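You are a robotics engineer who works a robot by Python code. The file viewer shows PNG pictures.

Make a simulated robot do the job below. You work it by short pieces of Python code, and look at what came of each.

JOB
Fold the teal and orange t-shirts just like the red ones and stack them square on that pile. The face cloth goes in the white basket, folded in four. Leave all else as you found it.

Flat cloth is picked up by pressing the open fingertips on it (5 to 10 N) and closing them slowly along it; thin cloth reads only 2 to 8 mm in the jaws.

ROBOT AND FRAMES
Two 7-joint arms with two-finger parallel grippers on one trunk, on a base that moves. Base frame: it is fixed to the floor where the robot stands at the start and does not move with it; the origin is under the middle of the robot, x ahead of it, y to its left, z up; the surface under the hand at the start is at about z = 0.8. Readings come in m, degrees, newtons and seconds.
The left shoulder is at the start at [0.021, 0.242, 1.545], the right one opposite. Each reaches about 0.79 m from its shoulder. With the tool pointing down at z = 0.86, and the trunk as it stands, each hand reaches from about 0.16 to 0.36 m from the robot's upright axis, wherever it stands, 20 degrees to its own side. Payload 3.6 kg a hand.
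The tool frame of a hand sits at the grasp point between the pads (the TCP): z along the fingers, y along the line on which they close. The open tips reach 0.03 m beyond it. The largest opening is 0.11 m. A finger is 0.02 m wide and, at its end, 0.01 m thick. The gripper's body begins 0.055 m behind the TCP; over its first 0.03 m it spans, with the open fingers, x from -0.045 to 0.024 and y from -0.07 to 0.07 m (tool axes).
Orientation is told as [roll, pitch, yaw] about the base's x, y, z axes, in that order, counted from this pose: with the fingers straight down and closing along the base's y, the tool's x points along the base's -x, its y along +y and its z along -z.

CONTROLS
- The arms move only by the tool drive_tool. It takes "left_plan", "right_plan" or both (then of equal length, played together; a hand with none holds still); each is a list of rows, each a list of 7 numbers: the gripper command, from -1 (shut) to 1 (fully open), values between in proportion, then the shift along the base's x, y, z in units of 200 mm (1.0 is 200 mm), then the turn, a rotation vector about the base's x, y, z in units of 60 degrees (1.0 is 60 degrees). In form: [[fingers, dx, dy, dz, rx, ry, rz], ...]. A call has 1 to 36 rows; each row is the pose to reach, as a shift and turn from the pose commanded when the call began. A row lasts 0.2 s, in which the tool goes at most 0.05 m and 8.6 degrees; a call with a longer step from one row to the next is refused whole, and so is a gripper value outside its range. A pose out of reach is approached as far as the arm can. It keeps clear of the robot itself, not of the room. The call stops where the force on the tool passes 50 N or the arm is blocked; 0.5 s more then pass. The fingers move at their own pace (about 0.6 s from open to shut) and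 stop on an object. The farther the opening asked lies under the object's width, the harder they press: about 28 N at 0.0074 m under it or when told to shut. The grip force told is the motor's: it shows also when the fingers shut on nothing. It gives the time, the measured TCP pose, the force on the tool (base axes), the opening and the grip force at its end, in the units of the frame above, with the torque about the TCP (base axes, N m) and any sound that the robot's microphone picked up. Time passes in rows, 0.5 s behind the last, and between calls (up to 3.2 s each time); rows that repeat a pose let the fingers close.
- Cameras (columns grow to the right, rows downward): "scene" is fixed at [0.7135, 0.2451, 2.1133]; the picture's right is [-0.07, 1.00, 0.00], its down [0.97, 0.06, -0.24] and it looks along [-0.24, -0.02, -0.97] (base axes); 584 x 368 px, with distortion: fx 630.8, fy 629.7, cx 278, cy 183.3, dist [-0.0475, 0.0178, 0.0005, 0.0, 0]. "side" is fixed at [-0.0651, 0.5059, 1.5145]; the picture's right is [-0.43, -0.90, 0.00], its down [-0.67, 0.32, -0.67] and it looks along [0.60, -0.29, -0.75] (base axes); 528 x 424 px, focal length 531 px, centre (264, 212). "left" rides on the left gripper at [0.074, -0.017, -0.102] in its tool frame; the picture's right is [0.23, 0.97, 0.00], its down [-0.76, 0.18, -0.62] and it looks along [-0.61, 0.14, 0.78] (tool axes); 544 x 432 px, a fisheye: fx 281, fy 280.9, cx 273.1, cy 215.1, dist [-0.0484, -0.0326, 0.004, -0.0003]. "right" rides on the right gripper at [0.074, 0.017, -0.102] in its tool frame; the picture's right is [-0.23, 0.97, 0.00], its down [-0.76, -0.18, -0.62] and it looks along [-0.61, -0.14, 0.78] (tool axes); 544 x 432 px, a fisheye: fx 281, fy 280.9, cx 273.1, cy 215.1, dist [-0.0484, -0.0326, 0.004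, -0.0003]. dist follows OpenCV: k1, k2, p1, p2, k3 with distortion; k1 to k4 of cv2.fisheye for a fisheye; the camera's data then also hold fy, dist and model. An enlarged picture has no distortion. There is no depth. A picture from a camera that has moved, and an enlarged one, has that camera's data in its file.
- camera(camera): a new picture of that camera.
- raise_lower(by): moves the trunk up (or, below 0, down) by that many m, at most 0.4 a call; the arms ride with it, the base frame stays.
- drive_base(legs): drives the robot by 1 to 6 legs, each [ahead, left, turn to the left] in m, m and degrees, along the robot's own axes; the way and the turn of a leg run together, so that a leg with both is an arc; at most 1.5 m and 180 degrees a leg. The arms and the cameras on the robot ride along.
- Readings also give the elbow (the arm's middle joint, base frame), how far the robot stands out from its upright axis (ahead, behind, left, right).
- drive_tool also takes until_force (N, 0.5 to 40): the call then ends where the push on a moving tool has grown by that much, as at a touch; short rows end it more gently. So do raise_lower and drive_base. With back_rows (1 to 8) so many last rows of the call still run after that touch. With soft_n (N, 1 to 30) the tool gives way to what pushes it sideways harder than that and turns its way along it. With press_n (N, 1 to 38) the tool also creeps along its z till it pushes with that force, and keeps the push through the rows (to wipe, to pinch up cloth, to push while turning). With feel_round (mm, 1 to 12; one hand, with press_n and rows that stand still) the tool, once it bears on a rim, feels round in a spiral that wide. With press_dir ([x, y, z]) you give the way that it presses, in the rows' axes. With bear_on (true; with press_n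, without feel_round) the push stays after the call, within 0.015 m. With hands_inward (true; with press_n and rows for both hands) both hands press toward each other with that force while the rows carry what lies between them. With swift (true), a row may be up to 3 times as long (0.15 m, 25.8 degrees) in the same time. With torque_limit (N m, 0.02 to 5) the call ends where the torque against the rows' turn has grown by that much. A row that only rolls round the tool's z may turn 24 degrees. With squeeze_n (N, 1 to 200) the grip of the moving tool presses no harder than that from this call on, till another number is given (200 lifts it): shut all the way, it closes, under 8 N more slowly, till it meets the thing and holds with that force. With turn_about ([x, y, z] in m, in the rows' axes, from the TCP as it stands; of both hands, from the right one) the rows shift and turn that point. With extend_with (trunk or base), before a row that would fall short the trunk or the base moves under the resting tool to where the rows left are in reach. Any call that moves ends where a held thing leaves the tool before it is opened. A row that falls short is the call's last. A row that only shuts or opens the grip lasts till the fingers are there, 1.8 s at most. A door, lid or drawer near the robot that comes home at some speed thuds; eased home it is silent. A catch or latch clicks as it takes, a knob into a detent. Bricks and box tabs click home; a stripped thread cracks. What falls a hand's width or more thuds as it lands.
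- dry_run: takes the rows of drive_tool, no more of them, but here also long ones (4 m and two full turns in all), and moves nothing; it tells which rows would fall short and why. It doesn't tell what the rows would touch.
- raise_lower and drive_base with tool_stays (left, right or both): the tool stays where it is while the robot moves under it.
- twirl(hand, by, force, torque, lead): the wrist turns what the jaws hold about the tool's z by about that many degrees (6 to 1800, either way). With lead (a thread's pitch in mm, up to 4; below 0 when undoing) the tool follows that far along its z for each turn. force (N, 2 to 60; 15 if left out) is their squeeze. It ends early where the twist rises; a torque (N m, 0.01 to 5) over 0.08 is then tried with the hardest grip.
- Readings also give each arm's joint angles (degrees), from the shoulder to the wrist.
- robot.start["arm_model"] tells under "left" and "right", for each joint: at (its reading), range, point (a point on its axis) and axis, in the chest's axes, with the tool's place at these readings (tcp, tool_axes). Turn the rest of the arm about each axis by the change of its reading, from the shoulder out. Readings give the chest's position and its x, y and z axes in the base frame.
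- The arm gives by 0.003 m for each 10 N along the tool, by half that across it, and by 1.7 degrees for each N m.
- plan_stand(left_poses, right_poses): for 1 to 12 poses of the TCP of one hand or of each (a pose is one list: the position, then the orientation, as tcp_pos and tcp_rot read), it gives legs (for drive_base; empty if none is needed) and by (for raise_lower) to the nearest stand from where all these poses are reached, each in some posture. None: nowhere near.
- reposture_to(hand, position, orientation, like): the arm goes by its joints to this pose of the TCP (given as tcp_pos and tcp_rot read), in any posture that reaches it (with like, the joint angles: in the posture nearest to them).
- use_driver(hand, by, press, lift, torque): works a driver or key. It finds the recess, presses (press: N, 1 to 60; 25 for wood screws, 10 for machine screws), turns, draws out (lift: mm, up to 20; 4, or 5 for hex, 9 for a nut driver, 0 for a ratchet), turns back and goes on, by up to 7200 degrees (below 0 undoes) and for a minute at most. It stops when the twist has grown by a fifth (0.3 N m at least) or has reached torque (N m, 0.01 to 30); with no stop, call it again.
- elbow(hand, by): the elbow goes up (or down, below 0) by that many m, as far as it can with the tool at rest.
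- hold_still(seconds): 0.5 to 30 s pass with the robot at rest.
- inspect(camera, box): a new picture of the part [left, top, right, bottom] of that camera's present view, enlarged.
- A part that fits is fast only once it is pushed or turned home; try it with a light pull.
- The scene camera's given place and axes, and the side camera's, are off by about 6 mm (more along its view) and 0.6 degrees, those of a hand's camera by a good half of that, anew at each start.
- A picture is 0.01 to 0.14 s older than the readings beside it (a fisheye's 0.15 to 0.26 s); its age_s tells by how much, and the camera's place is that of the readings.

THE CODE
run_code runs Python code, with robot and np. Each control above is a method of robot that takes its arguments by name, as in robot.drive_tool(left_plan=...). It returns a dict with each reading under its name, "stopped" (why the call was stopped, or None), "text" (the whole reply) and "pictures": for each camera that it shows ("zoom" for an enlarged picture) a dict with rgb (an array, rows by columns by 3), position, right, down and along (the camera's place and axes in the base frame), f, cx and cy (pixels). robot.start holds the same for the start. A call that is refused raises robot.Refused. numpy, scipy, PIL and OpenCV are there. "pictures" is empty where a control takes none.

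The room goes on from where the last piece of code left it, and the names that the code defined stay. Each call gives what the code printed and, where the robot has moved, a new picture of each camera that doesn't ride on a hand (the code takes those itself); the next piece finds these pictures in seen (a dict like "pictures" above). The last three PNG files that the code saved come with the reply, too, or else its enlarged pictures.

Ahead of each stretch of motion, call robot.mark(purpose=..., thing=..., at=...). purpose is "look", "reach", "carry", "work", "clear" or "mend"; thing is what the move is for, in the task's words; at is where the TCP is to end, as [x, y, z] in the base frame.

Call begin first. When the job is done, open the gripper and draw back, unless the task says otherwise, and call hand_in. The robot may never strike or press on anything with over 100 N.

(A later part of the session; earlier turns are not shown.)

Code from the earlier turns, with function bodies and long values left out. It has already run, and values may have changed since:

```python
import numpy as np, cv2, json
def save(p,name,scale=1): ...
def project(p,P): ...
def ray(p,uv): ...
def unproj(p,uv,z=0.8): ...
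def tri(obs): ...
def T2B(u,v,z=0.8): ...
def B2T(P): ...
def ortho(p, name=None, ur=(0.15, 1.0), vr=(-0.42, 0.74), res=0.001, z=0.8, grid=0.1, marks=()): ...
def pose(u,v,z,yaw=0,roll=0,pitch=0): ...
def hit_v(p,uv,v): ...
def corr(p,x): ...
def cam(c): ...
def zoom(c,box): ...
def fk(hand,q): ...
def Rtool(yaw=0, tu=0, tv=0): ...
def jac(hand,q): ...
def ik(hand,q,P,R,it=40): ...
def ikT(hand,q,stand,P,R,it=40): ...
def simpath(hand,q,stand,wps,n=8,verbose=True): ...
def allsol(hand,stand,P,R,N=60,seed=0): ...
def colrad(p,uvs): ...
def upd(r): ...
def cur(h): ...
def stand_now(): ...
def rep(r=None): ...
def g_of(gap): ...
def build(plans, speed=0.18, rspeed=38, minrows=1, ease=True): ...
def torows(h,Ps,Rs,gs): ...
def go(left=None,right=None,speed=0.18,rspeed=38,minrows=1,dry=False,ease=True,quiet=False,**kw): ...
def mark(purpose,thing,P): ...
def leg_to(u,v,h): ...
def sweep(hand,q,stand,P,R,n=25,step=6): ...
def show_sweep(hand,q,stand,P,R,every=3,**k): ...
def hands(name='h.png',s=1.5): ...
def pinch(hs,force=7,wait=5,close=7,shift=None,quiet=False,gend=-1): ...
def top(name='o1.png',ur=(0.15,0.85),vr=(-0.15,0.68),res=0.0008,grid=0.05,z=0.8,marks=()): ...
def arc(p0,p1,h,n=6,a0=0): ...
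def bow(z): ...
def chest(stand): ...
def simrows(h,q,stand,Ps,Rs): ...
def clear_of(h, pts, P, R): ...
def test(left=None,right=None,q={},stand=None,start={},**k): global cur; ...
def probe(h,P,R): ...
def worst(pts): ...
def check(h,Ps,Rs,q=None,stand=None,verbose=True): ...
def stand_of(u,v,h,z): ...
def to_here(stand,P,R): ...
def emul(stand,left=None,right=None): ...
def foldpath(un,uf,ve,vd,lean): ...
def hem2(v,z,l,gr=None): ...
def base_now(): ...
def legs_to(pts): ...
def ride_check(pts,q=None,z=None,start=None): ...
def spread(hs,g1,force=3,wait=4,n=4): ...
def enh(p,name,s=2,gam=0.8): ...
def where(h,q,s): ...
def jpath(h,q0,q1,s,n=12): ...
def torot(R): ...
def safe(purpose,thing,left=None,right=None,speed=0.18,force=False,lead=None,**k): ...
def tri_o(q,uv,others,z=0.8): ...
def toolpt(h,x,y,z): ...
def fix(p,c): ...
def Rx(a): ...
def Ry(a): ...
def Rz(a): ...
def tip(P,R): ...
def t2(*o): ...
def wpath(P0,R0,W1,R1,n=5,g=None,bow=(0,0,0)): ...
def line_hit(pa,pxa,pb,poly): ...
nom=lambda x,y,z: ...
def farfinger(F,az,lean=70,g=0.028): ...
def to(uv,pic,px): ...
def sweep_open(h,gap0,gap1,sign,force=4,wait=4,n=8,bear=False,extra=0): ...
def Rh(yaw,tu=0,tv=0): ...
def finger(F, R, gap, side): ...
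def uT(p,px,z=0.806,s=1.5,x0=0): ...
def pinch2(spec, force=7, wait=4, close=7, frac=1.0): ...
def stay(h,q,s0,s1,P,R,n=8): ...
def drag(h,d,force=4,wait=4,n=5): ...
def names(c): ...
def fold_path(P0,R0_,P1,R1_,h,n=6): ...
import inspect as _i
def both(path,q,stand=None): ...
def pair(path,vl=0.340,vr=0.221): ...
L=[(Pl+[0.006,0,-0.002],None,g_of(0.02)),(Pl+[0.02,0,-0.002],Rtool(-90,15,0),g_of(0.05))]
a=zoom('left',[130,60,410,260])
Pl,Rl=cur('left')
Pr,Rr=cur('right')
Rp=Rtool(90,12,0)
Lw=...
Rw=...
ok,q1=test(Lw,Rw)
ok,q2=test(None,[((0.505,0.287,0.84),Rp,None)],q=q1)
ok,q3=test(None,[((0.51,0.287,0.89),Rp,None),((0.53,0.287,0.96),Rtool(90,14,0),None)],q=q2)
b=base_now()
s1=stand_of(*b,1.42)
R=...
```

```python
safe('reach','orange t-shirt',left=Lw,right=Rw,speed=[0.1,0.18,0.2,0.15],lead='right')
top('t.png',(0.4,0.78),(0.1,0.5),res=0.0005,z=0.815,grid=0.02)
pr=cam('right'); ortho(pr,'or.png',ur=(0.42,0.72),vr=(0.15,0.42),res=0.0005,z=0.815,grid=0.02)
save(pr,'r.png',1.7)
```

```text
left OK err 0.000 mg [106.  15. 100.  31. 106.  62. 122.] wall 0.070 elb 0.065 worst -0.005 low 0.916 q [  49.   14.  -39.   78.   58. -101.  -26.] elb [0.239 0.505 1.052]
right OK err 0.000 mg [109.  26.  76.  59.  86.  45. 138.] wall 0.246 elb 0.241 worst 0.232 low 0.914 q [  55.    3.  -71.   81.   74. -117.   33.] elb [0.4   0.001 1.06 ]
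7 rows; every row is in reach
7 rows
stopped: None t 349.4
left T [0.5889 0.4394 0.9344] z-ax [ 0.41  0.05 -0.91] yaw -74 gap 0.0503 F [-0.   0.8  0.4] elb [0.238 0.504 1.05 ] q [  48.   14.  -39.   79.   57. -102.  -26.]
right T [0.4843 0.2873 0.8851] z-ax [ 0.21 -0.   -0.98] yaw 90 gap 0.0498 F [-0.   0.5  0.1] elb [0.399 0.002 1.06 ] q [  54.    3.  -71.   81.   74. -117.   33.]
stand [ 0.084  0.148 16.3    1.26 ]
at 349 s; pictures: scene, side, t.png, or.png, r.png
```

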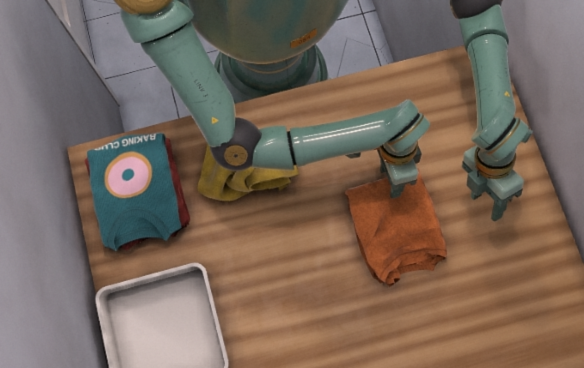

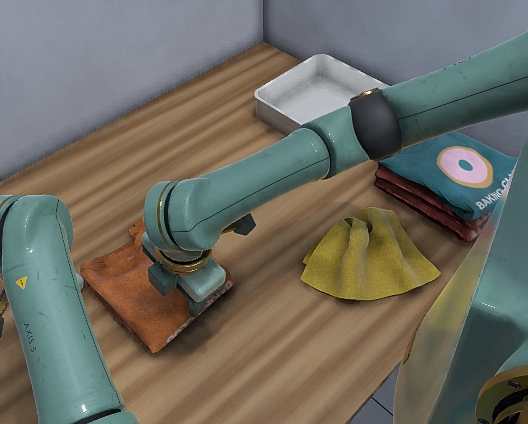

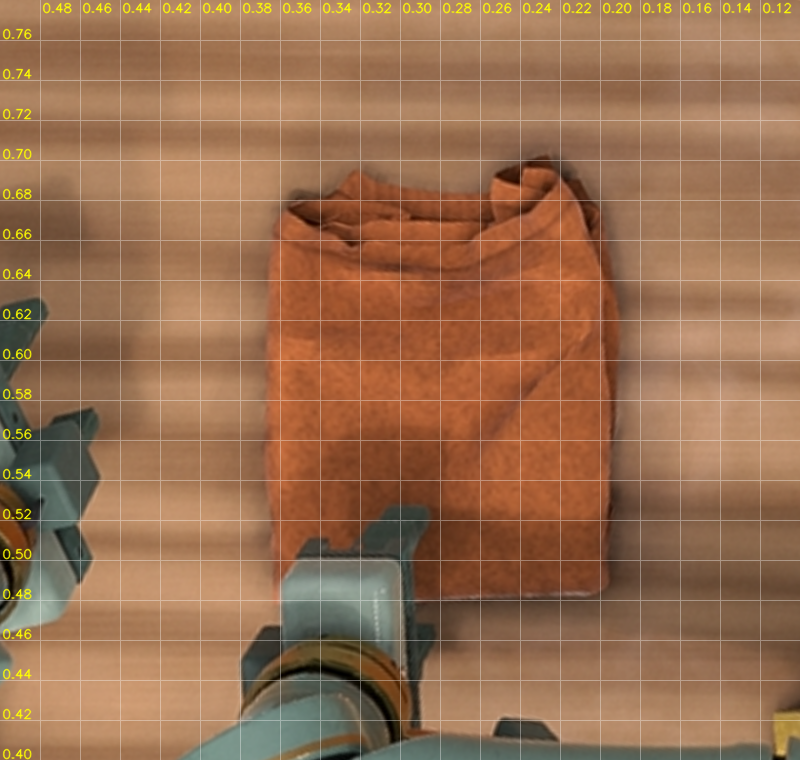

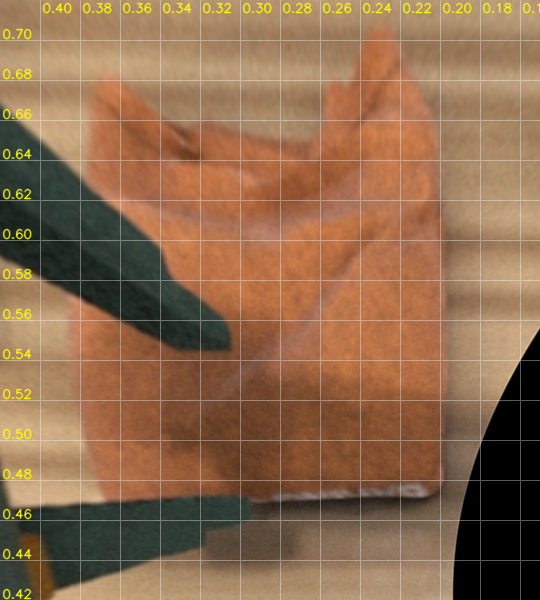

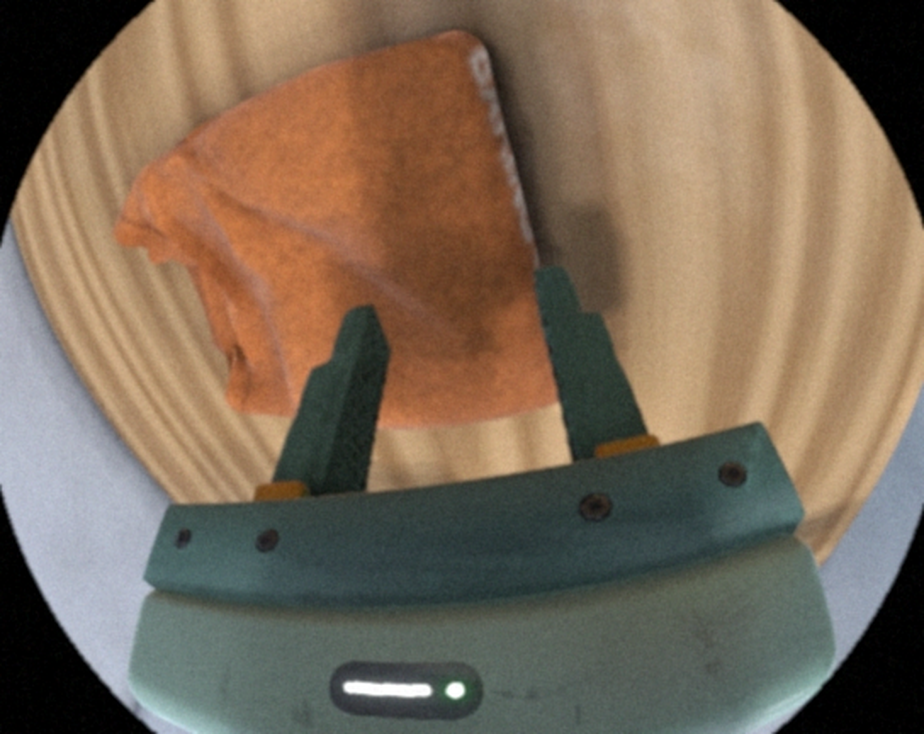

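```python
Rp=Rtool(91,12,0)
safe('reach','orange t-shirt',right=[((0.484,0.285,0.846),Rp,None)],speed=0.07)
mark('reach','orange t-shirt',(0.501,0.285,0.838))
pinch2({'right':-1},force=7,wait=5,close=6,frac=0.8)
save(zoom('right',[100,40,440,280]),'r.png',1.4)
```

```text
right OK err 0.000 mg [116.  25.  74.  64.  92.  50. 141.] wall 0.296 elb 0.291 worst 0.290 low 0.885 q [  52.    2.  -73.   76.   67. -109.   27.] elb [0.39  0.001 1.049]
3 rows; every row is in reach
3 rows
stopped: None t 350.5
left T [0.5894 0.4396 0.9349] z-ax [ 0.41  0.05 -0.91] yaw -74 gap 0.0503 F [0.  0.7 0.4] elb [0.238 0.504 1.05 ] q [  48.   14.  -39.   79.   57. -102.  -26.]
right T [0.485  0.2845 0.8455] z-ax [ 0.21 -0.   -0.98] yaw 91 gap 0.0498 F [-0.1  0.3  0.1] elb [0.389 0.001 1.049] q [  52.    2.  -73.   76.   68. -109.   27.]
stand [ 0.085  0.148 16.3    1.26 ]
stopped: None t 353.0
left T [0.589  0.4394 0.9352] z-ax [ 0.41  0.05 -0.91] yaw -74 gap 0.0503 F [0.1 0.6 0.3] elb [0.238 0.504 1.05 ] q [  48.   14.  -39.   79.   57. -102.  -26.]
right T [0.504  0.2857 0.8376] z-ax [ 0.21  0.   -0.98] yaw 91 gap 0.0054 F [-1.7  0.1  5.6] elb [0.392 0.006 1.053] q [  53.    2.  -73.   71.   66. -104.   22.]
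stand [ 0.084  0.148 16.3    1.26 ]
{'right': 20.2}
at 353 s; pictures: scene, side, r.png
```

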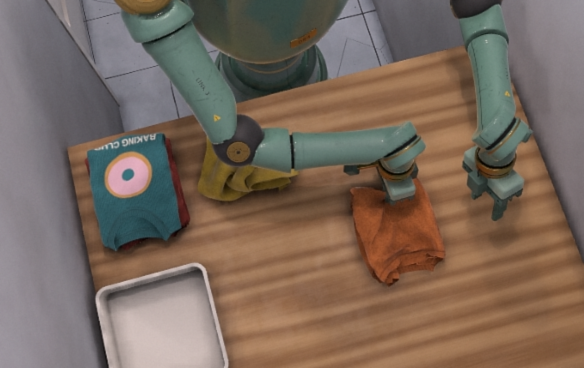

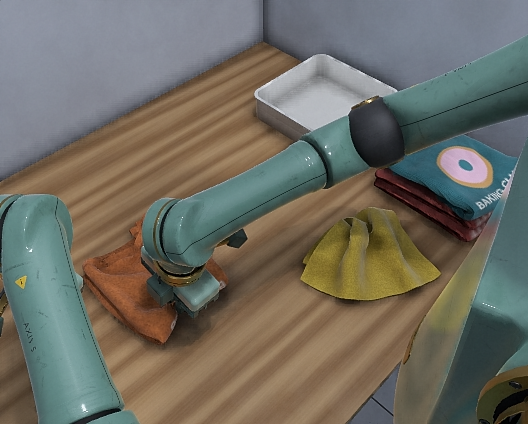

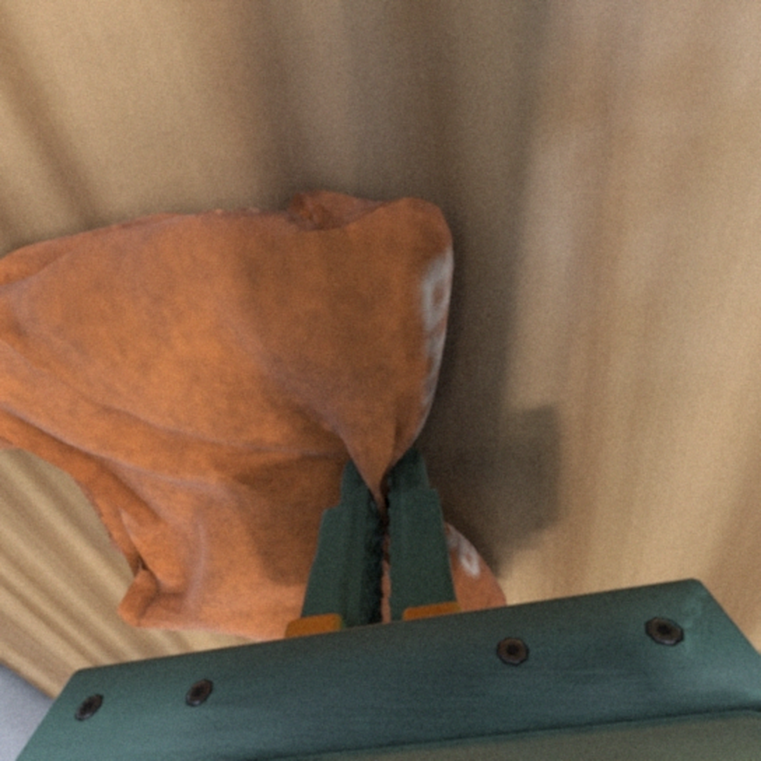

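```python
r=safe('carry','orange t-shirt',right=[((0.512,0.286,0.89),Rp,None),((0.535,0.286,0.965),Rtool(90,12,0),None)],speed=0.1)
a=cam('right'); b=cam('left'); c=zoom('side',[60,170,280,380])
save(np.concatenate([a['rgb'],b['rgb']],1),'h.png',1.5); save(c,'s.png',1.2)
```

```text
right OK err 0.000 mg [107.  25.  75.  65.  79.  38. 139.] wall 0.299 elb 0.294 worst 0.289 low 0.888 q [  63.    3.  -65.   79.   85. -126.   33.] elb [0.428 0.009 1.102]
7 rows; every row is in reach
7 rows
stopped: None t 354.9
left T [0.5895 0.4395 0.9349] z-ax [ 0.41  0.05 -0.91] yaw -74 gap 0.0503 F [0.  0.6 0.4] elb [0.238 0.504 1.05 ] q [  48.   14.  -39.   79.   57. -102.  -26.]
right T [0.5362 0.285  0.9633] z-ax [ 0.2  -0.01 -0.98] yaw 90 gap 0.0053 F [ 0.2  0.  -0.4] elb [0.428 0.008 1.103] q [  63.    3.  -65.   79.   86. -126.   32.]
stand [ 0.085  0.148 16.3    1.26 ]
at 355 s; pictures: scene, side, h.png, s.png
```

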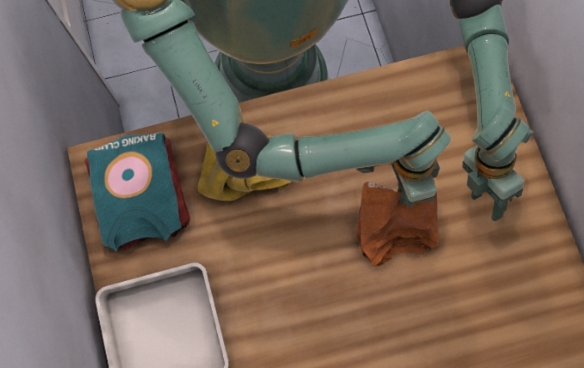

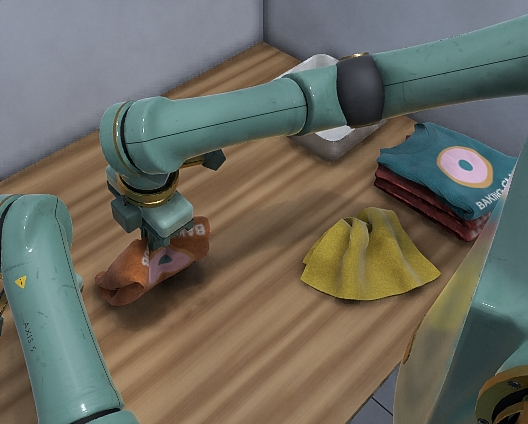

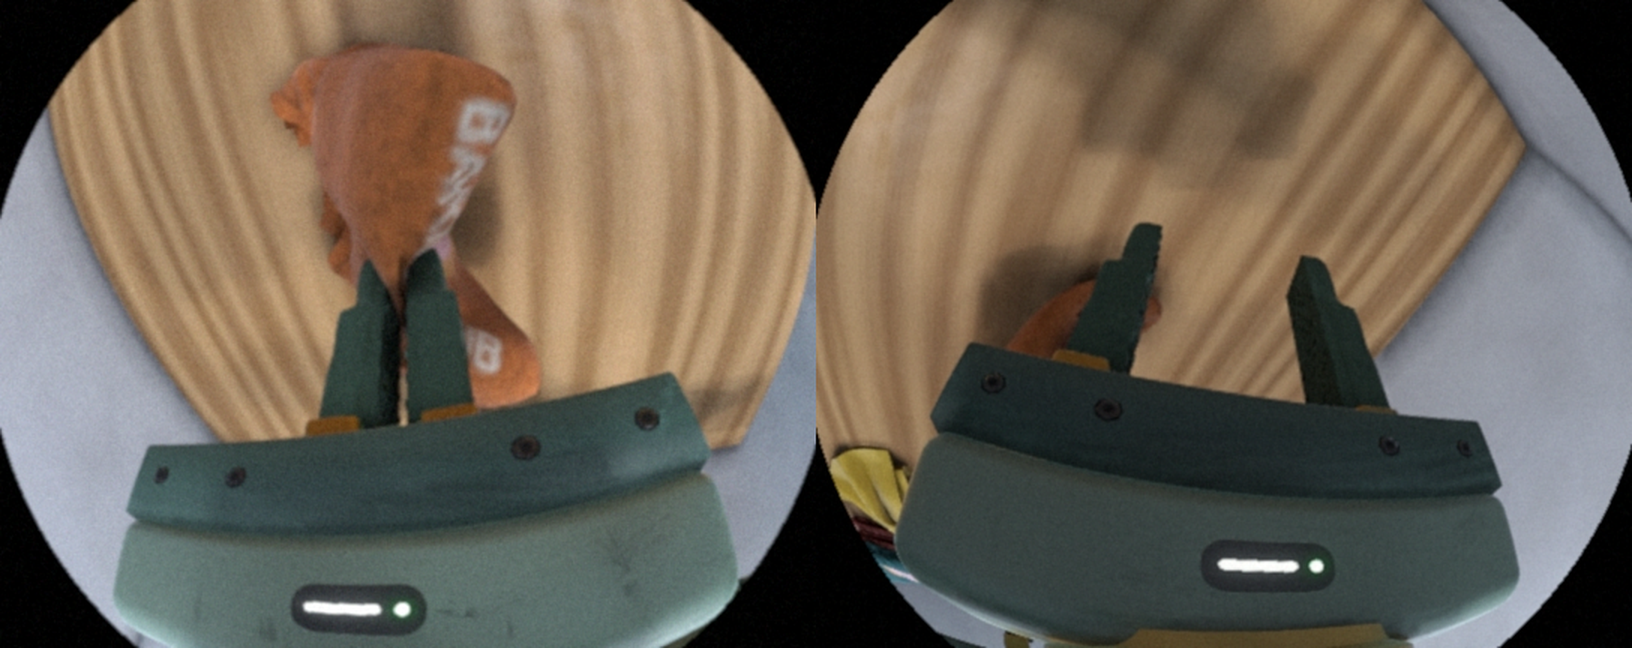

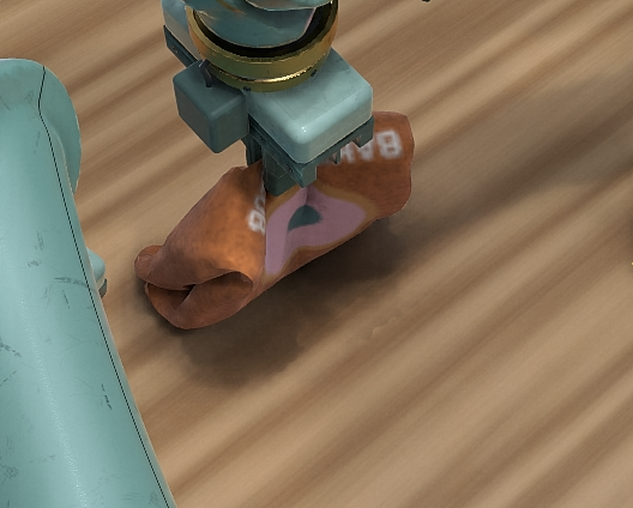

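```python
mark('carry','orange t-shirt',(0.536,0.285,1.123))
r=upd(robot.raise_lower(by=0.16)); rep(r)
a=cam('right'); b=cam('left'); 
save(np.concatenate([a['rgb'],b['rgb']],1),'h.png',1.5)
save(zoom('scene',[330,110,500,270]),'s.png',1.0)
```

```text
stopped: None t 357.6
left T [0.5896 0.4397 1.0935] z-ax [ 0.41  0.05 -0.91] yaw -74 gap 0.0503 F [-0.2  1.1  0.8] elb [0.231 0.495 1.23 ] q [ 49.  13. -42.  70.  57. -96. -30.]
right T [0.536  0.2855 1.1218] z-ax [ 0.21  0.   -0.98] yaw 90 gap 0.0053 F [ 0.1  0.1 -0.5] elb [0.414 0.008 1.288] q [  64.    2.  -70.   71.   86. -116.   26.]
stand [ 0.06   0.141 16.3    1.42 ]
at 359 s; pictures: scene, side, h.png, s.png
```

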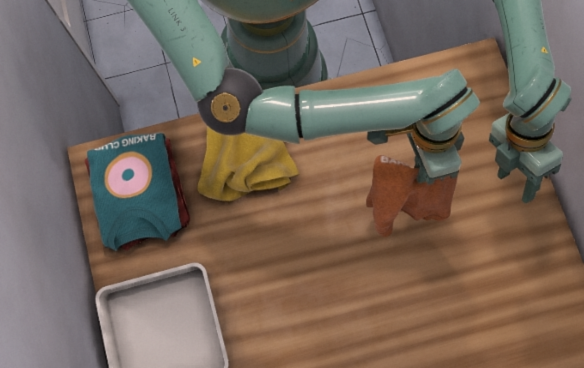

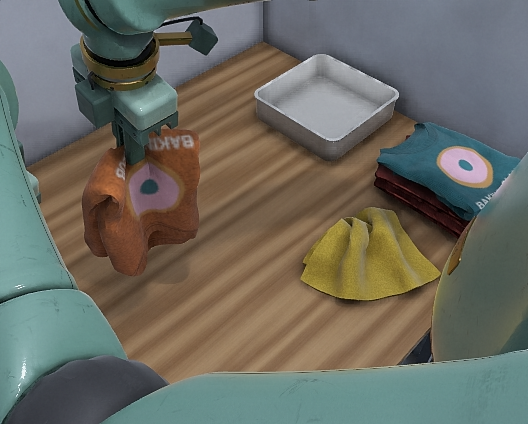

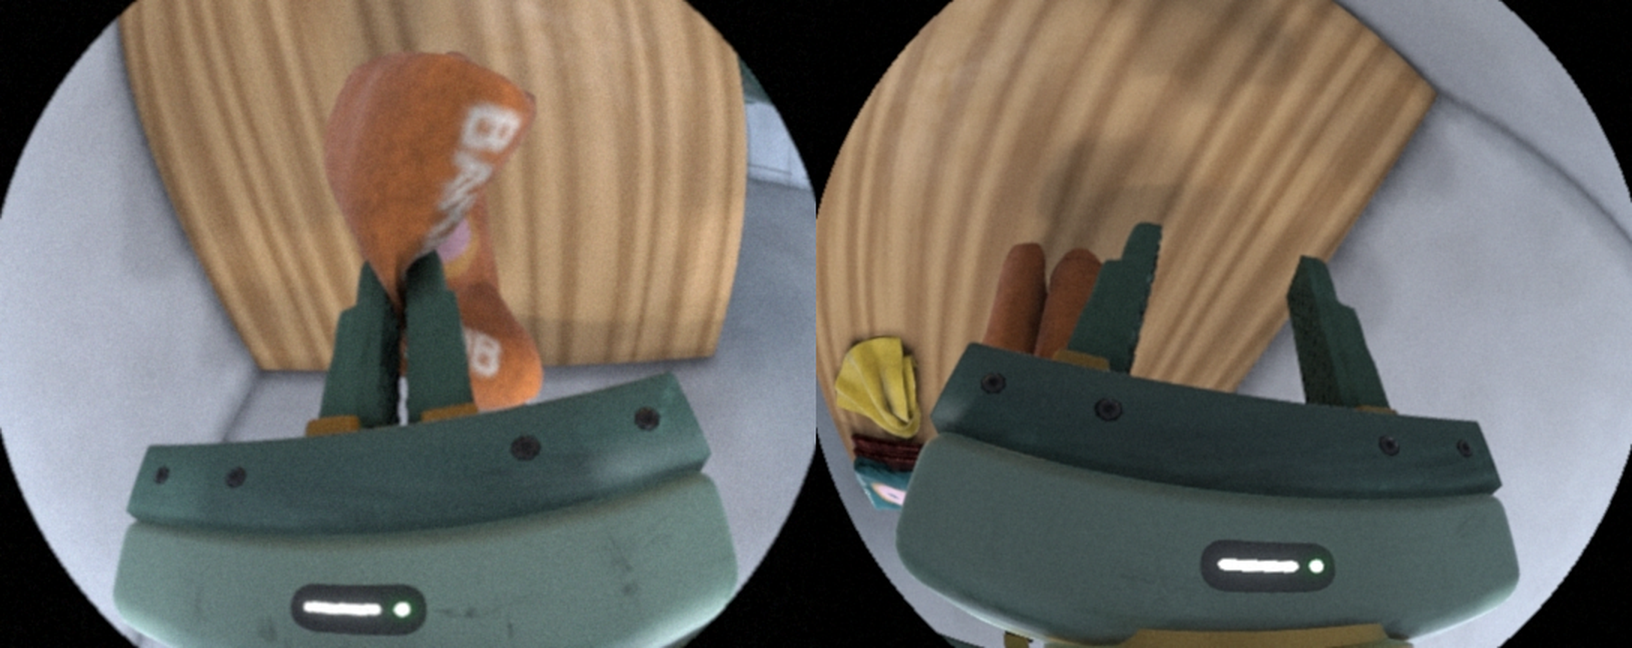

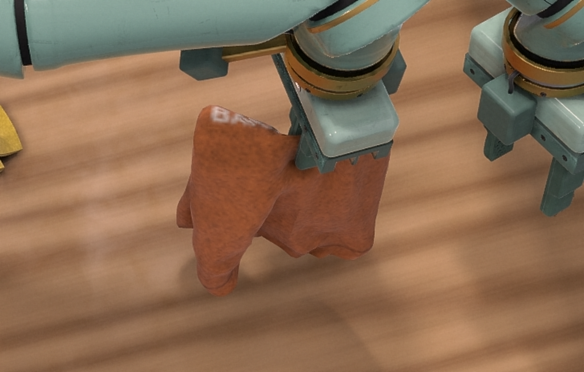

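```python
s1=zoom('side',[60,110,230,290]); enh(s1,'a.png',1.4)
s2=zoom('scene',[355,140,470,245]); enh(s2,'b.png',1.5)
s3=zoom('left',[60,130,260,290]); enh(s3,'c.png',1.0)
print(s1['rgb'].shape,s2['rgb'].shape)
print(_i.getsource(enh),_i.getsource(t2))
```

```text
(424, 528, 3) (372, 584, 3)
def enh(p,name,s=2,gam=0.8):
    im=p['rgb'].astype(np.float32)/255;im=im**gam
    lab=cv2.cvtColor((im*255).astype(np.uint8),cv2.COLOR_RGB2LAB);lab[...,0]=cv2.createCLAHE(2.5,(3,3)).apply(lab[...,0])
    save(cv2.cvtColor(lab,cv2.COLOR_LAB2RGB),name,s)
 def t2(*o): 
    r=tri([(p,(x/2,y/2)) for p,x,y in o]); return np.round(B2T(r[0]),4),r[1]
at 359 s; pictures: a.png, b.png, c.png
```

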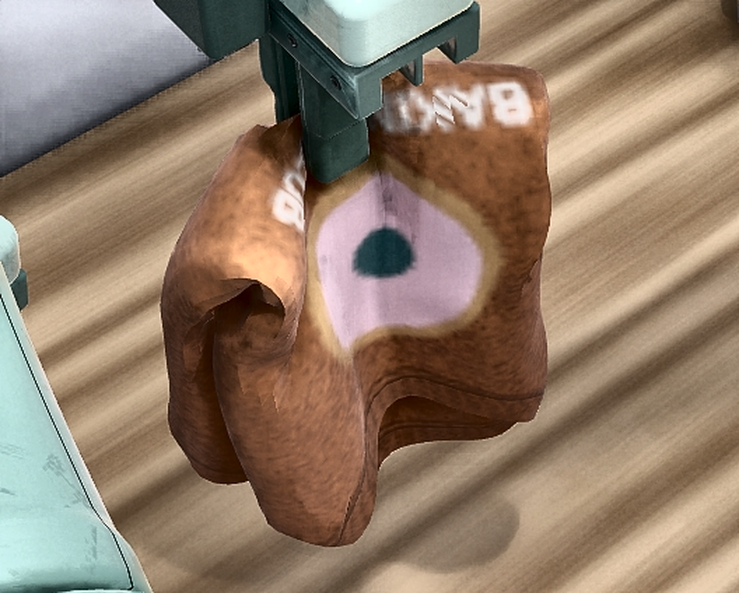

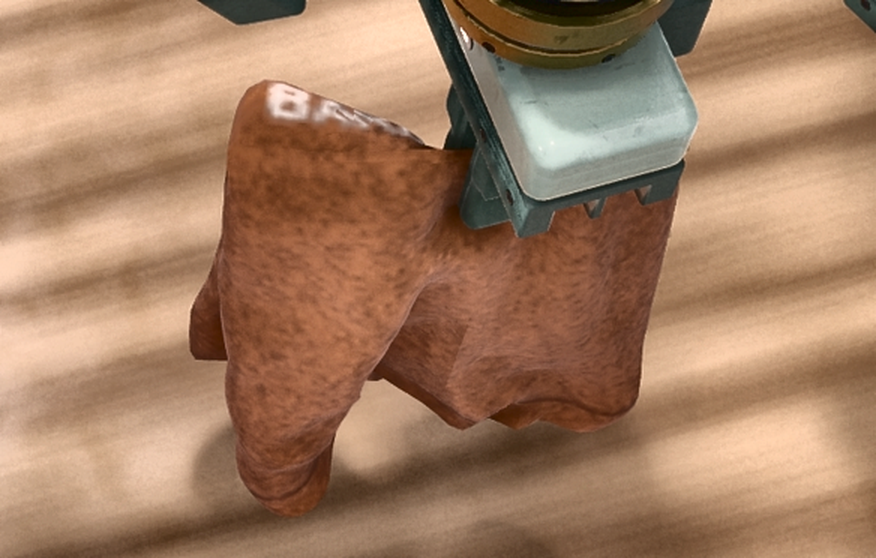

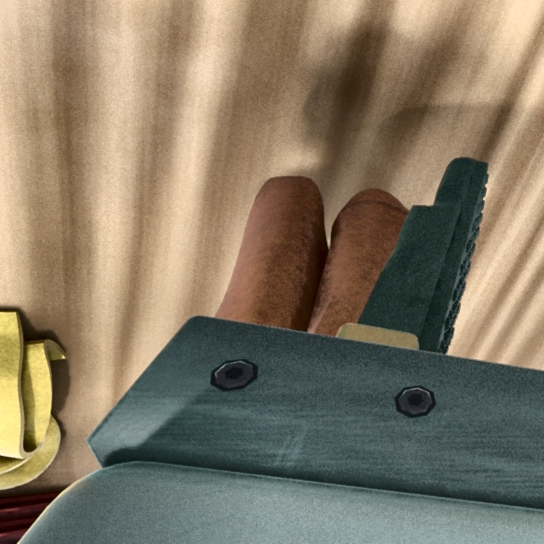

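```python
pr=cam('right')
zr=zoom('right',[190,10,390,290]); enh(zr,'c.png',1.5); print(zr['rgb'].shape)
def U2(p,px,s,z): return np.round(B2T(unproj(p,(px[0]/s,px[1]/s),z)),3) if True else None
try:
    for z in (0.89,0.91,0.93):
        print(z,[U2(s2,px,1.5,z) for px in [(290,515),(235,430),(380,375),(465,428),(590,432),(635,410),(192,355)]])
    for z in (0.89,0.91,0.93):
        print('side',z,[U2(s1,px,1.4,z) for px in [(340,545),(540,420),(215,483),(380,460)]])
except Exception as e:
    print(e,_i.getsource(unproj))
def T3(*o):
    r=tri([(p,(x/s,y/s)) for p,x,y,s in o]); return np.round(B2T(r[0]),3),np.round(r[1],4)
print('shoulder R',T3((s1,540,420,1.4),(s2,192,355,1.5)))
print('hem L',T3((s1,215,483,1.4),(s2,610,428,1.5)))
print('B',T3((s1,515,103,1.4),(s2,288,103,1.5)))
```

```text
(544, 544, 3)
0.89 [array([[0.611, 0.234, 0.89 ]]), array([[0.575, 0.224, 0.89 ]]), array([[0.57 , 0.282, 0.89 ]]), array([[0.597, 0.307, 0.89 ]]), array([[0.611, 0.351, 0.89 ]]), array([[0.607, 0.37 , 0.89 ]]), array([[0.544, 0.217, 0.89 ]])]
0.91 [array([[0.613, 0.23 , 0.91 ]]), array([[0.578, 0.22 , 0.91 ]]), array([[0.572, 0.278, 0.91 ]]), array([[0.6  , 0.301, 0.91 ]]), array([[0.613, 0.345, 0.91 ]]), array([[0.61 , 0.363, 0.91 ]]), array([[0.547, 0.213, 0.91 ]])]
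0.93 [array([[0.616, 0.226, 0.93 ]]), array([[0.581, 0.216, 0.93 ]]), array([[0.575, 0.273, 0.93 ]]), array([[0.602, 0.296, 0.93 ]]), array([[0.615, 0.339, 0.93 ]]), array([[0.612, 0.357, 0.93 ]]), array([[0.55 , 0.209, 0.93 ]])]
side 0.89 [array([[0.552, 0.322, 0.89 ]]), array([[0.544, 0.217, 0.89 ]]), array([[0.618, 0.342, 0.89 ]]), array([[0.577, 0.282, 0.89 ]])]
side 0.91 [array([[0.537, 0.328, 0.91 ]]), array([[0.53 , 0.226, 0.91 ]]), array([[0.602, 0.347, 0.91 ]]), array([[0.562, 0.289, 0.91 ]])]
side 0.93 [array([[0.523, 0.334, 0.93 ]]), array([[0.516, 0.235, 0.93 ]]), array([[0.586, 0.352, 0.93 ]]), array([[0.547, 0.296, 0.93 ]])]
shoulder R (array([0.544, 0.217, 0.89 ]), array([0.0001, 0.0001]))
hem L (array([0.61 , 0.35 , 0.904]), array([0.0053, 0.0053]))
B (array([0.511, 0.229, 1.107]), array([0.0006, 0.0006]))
at 359 s; pictures: c.png
```

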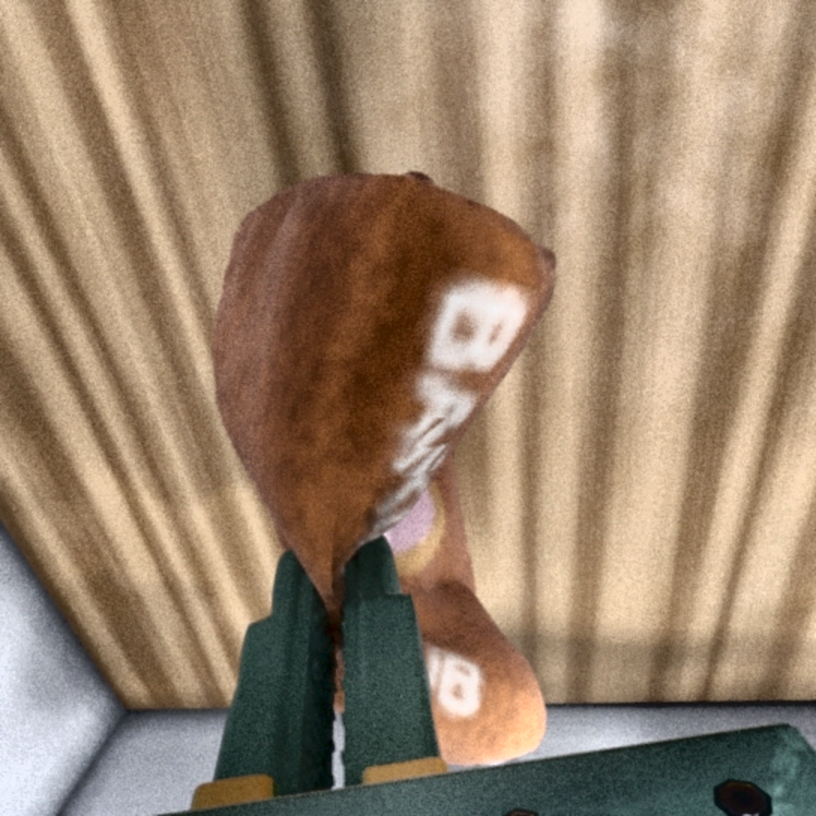

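```python
ride_check([(0.04,0.283,-27)])
lg=legs_to([(0.04,0.283,-27)]); print(lg)
mark('carry','orange t-shirt',(0.50,0.055,1.122))
r=upd(robot.drive_base(legs=lg)); rep(r); print(base_now())
top('t.png',(0.2,0.62),(-0.40,0.15),res=0.0006,z=0.86,grid=0.02)
```

```text
ride wall clearance {'left': 0.079, 'right': 0.235}
[[-0.027881909872929878, 0.14490507077727305, -43.3]]
stopped: None t 361.7
left T [0.6366 0.1367 1.0943] z-ax [ 0.33 -0.24 -0.91] yaw -117 gap 0.0503 F [0.6 0.6 0.5] elb [0.412 0.42  1.231] q [ 49.  13. -41.  70.  57. -96. -30.]
right T [0.4914 0.0604 1.1229] z-ax [ 0.15 -0.14 -0.98] yaw 47 gap 0.0051 F [ 0.3  0.2 -0.7] elb [ 0.213 -0.06   1.289] q [  64.    2.  -70.   71.   86. -116.   26.]
stand [  0.045   0.279 -26.6     1.42 ]
(np.float64(0.04066819720919736), np.float64(0.28178358315514734), np.float64(-26.6))
at 362 s; pictures: scene, side, t.png
```

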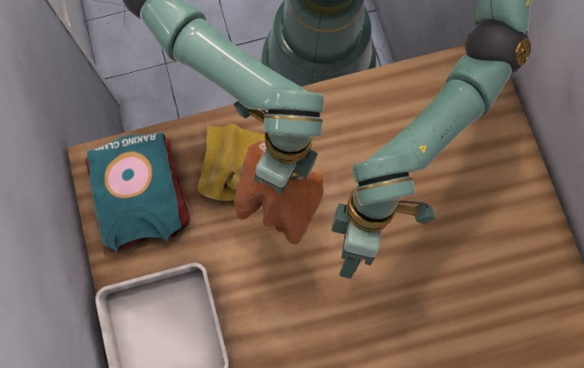

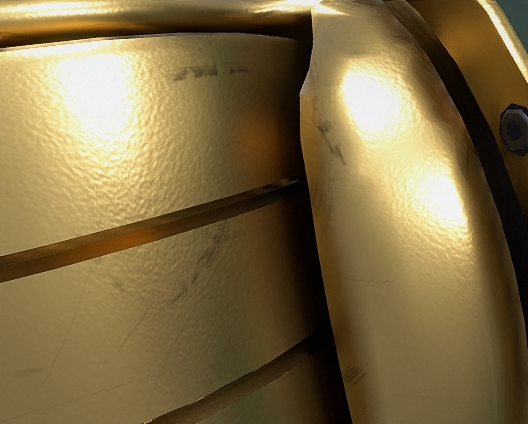

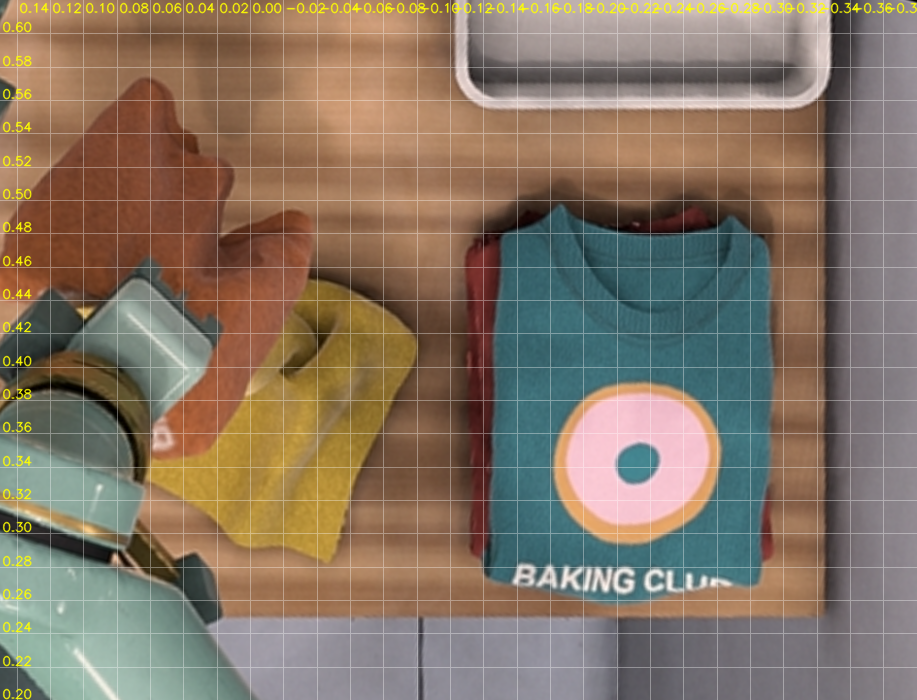

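```python
W=[((0.495,-0.01,1.127),Rtool(-5,10,-6),None),((0.495,-0.10,1.13),Rtool(-62,11,-3),None),((0.492,-0.17,1.128),Rtool(-86,12,-1),None),((0.49,-0.22,1.122),Rtool(-90,12,0),None)]
r=safe('carry','orange t-shirt',right=W,speed=0.12)
q=top('t.png',(0.2,0.62),(-0.40,0.0),res=0.0006,z=0.89,grid=0.02)
pl,pr=hands()
```

```text
right OK err 0.000 mg [104.  26.  77.  42.  78.  48.  55.] wall 0.085 elb 0.146 worst 0.121 low 1.161 q [ 66.  19. -50.  44.  83. -98. 109.] elb [ 0.171 -0.144  1.31 ]
20 rows; every row is in reach
20 rows
stopped: None t 368.1
left T [0.6362 0.1364 1.0945] z-ax [ 0.33 -0.24 -0.91] yaw -117 gap 0.0503 F [0.5 0.6 0.5] elb [0.412 0.42  1.231] q [ 49.  13. -41.  70.  57. -96. -30.]
right T [ 0.489  -0.2207  1.1223] z-ax [ 0.21  0.   -0.98] yaw -90 gap 0.0048 F [-0.1  0.3 -0.3] elb [ 0.169 -0.144  1.31 ] q [ 66.  19. -49.  44.  83. -98. 109.]
stand [  0.045   0.278 -26.6     1.42 ]
at 369 s; pictures: scene, side, t.png, h.png
```

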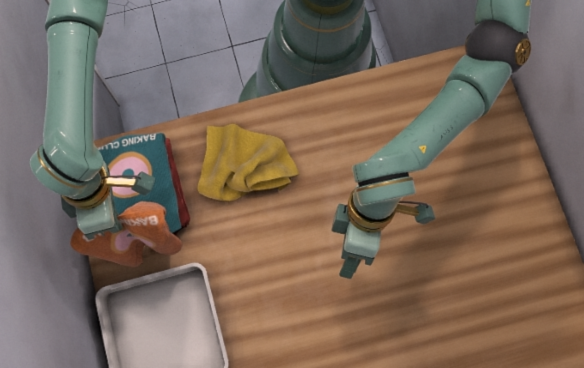

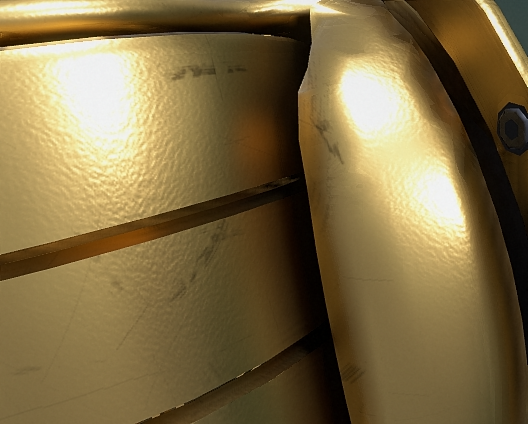

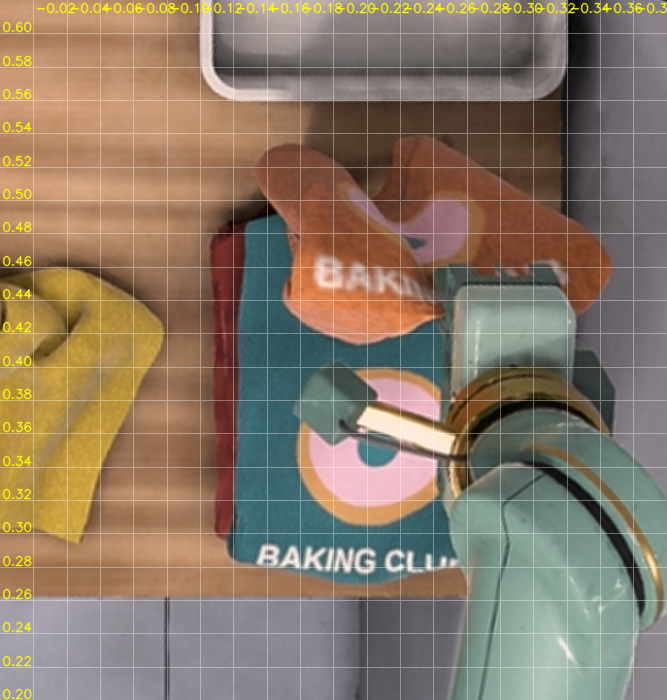

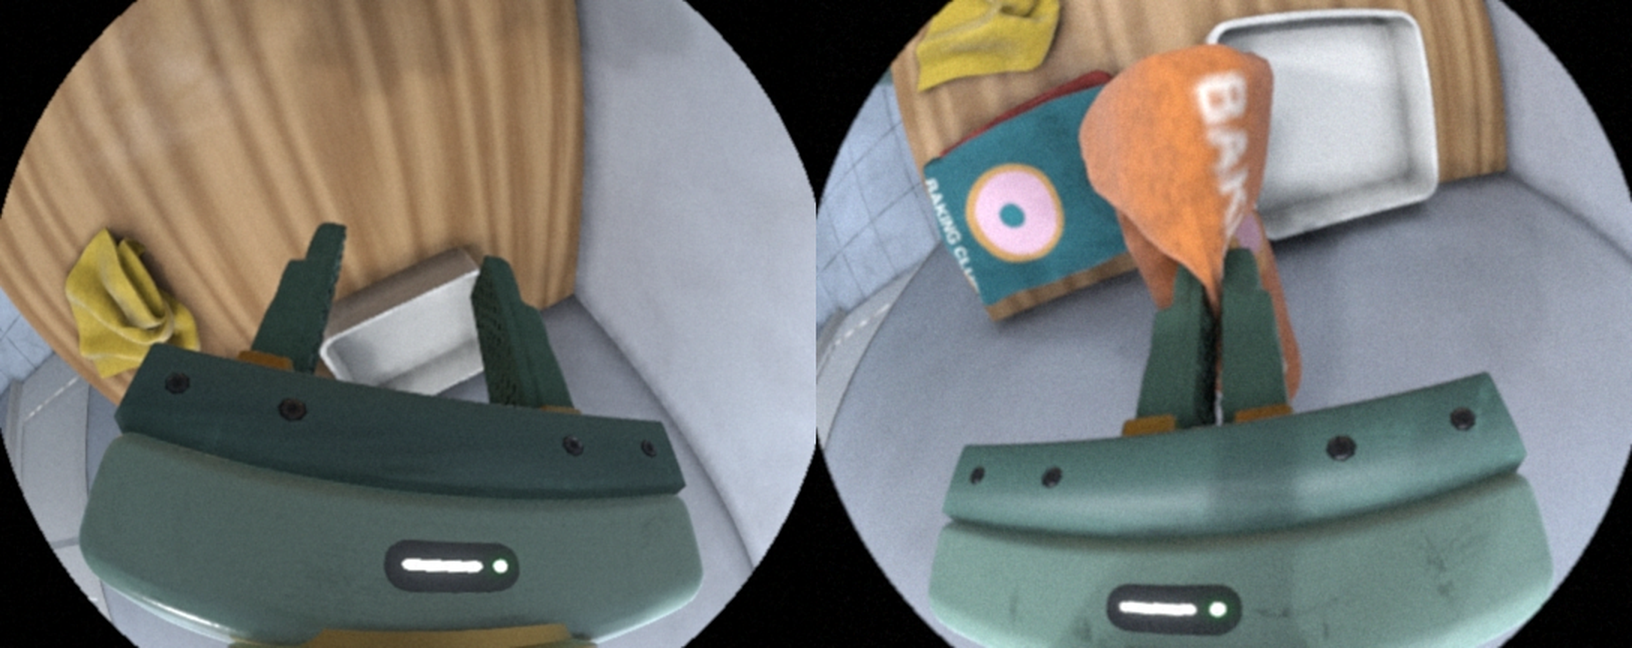

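```python
def lw(u,z,l,v=-0.223): return (*tip((u,v,z),Rtool(-90,l,0)),None)
W=[lw(0.501,1.07,13),lw(0.497,1.052,14),lw(0.46,1.04,16),lw(0.41,1.018,19),lw(0.375,0.996,21)]
r=safe('carry','orange t-shirt',right=W,speed=0.08)
q=top('t.png',(0.2,0.62),(-0.40,-0.05),res=0.0006,z=0.865,grid=0.05)
pl,pr=hands()
```

```text
right OK err 0.000 mg [104.  40.  98.  37.  82.  68.  60.] wall 0.082 elb 0.096 worst 0.053 low 1.050 q [ 38.  43. -46.  82.  76. -77. 111.] elb [ 0.01  -0.194  1.236]
12 rows; every row is in reach
12 rows
stopped: None t 372.6
left T [0.6362 0.1363 1.0946] z-ax [ 0.33 -0.24 -0.91] yaw -117 gap 0.0503 F [0.7 0.7 0.5] elb [0.412 0.42  1.231] q [ 49.  13. -41.  70.  57. -96. -30.]
right T [ 0.3649 -0.2232  1.0241] z-ax [ 0.36  0.   -0.93] yaw -90 gap 0.0048 F [ 0.2  0.2 -0.3] elb [ 0.011 -0.195  1.238] q [ 38.  43. -47.  82.  76. -77. 111.]
stand [  0.044   0.278 -26.6     1.42 ]
at 373 s; pictures: scene, side, t.png, h.png
```

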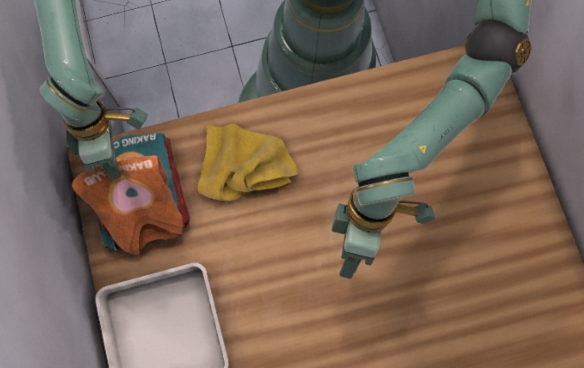

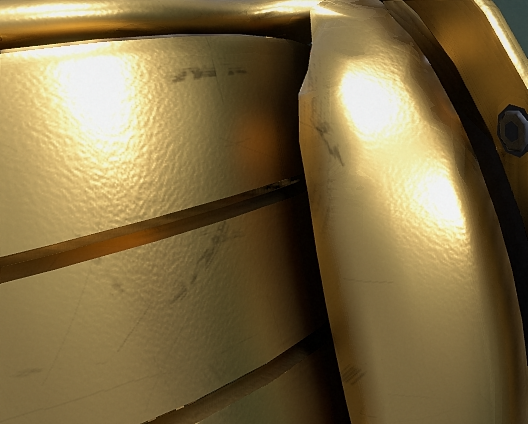

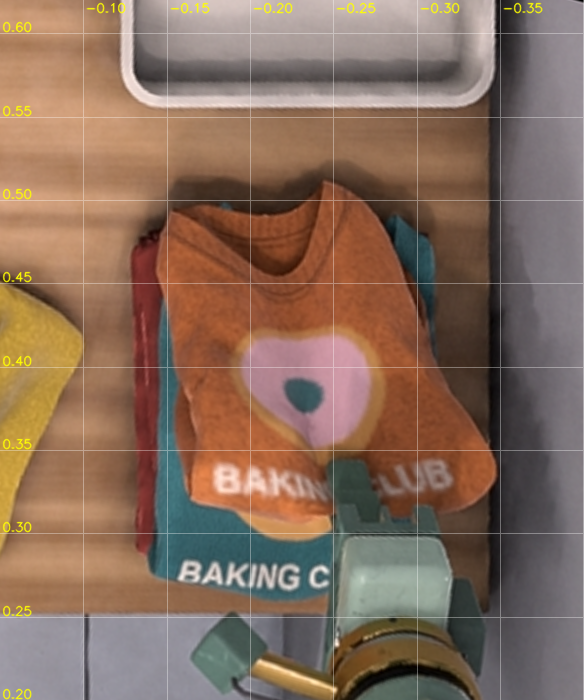

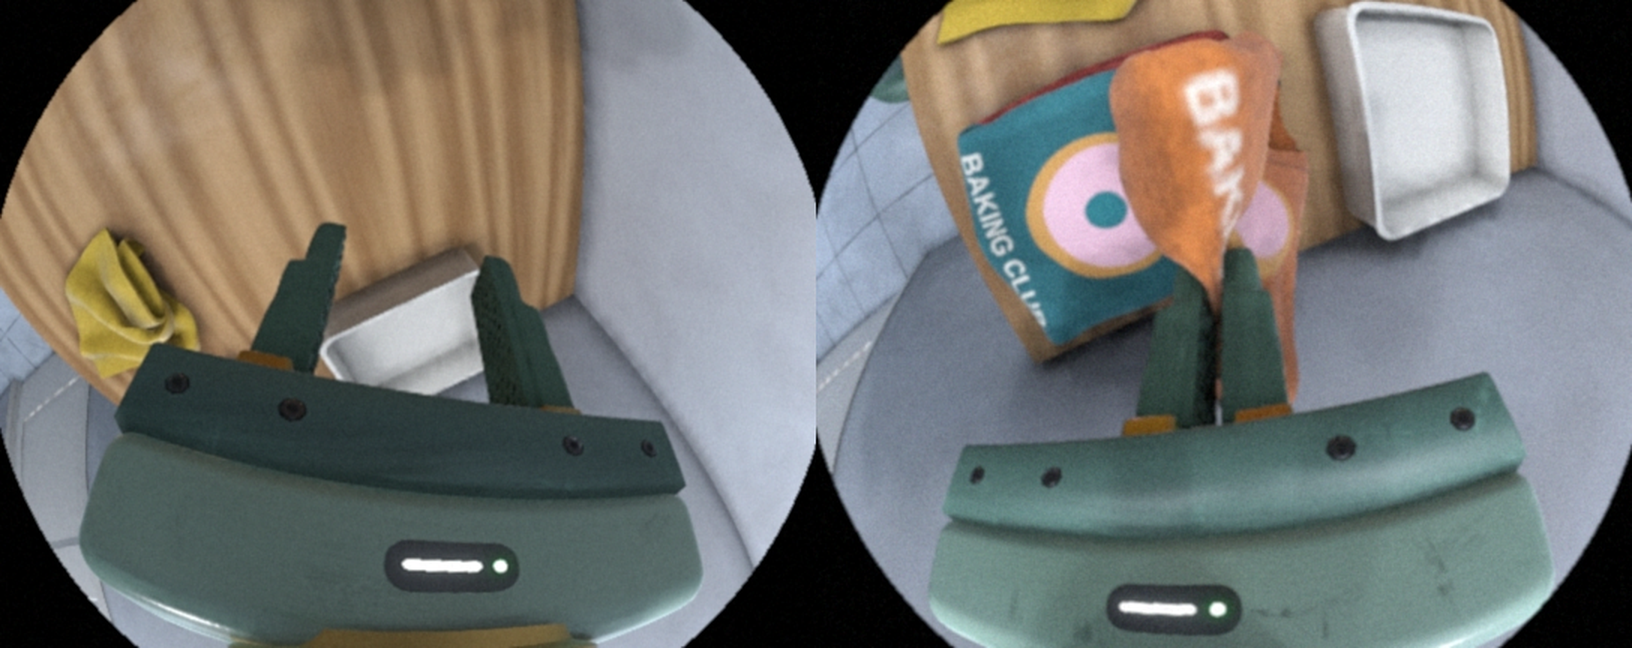

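```python
W=[lw(0.338,0.963,23,-0.224),lw(0.31,0.928,25,-0.224),lw(0.293,0.902,27,-0.224),lw(0.287,0.89,28,-0.224)]
r=safe('carry','orange t-shirt',right=W,speed=0.08)
q=top('t.png',(0.2,0.58),(-0.38,-0.08),res=0.0005,z=0.875,grid=0.05)
save(cam('right'),'r.png',1.8)
```

```text
right OK err 0.000 mg [ 84.  67. 100.  58.  88.  88.  62.] wall 0.081 elb 0.094 worst 0.047 low 0.932 q [ 18.  49. -44.  82.  66. -46.  95.] elb [-0.072 -0.181  1.214]
9 rows; every row is in reach
9 rows
stopped: None t 375.0
left T [0.6361 0.1364 1.0945] z-ax [ 0.33 -0.24 -0.91] yaw -117 gap 0.0503 F [0.7 0.9 0.3] elb [0.412 0.42  1.231] q [ 49.  13. -41.  70.  57. -96. -30.]
right T [ 0.2723 -0.2231  0.9162] z-ax [ 0.47 -0.01 -0.88] yaw -90 gap 0.0048 F [ 0.4  0.5 -0.2] elb [-0.073 -0.18   1.213] q [ 17.  49. -44.  82.  64. -46.  96.]
stand [  0.044   0.278 -26.6     1.42 ]
at 376 s; pictures: scene, side, t.png, r.png
```

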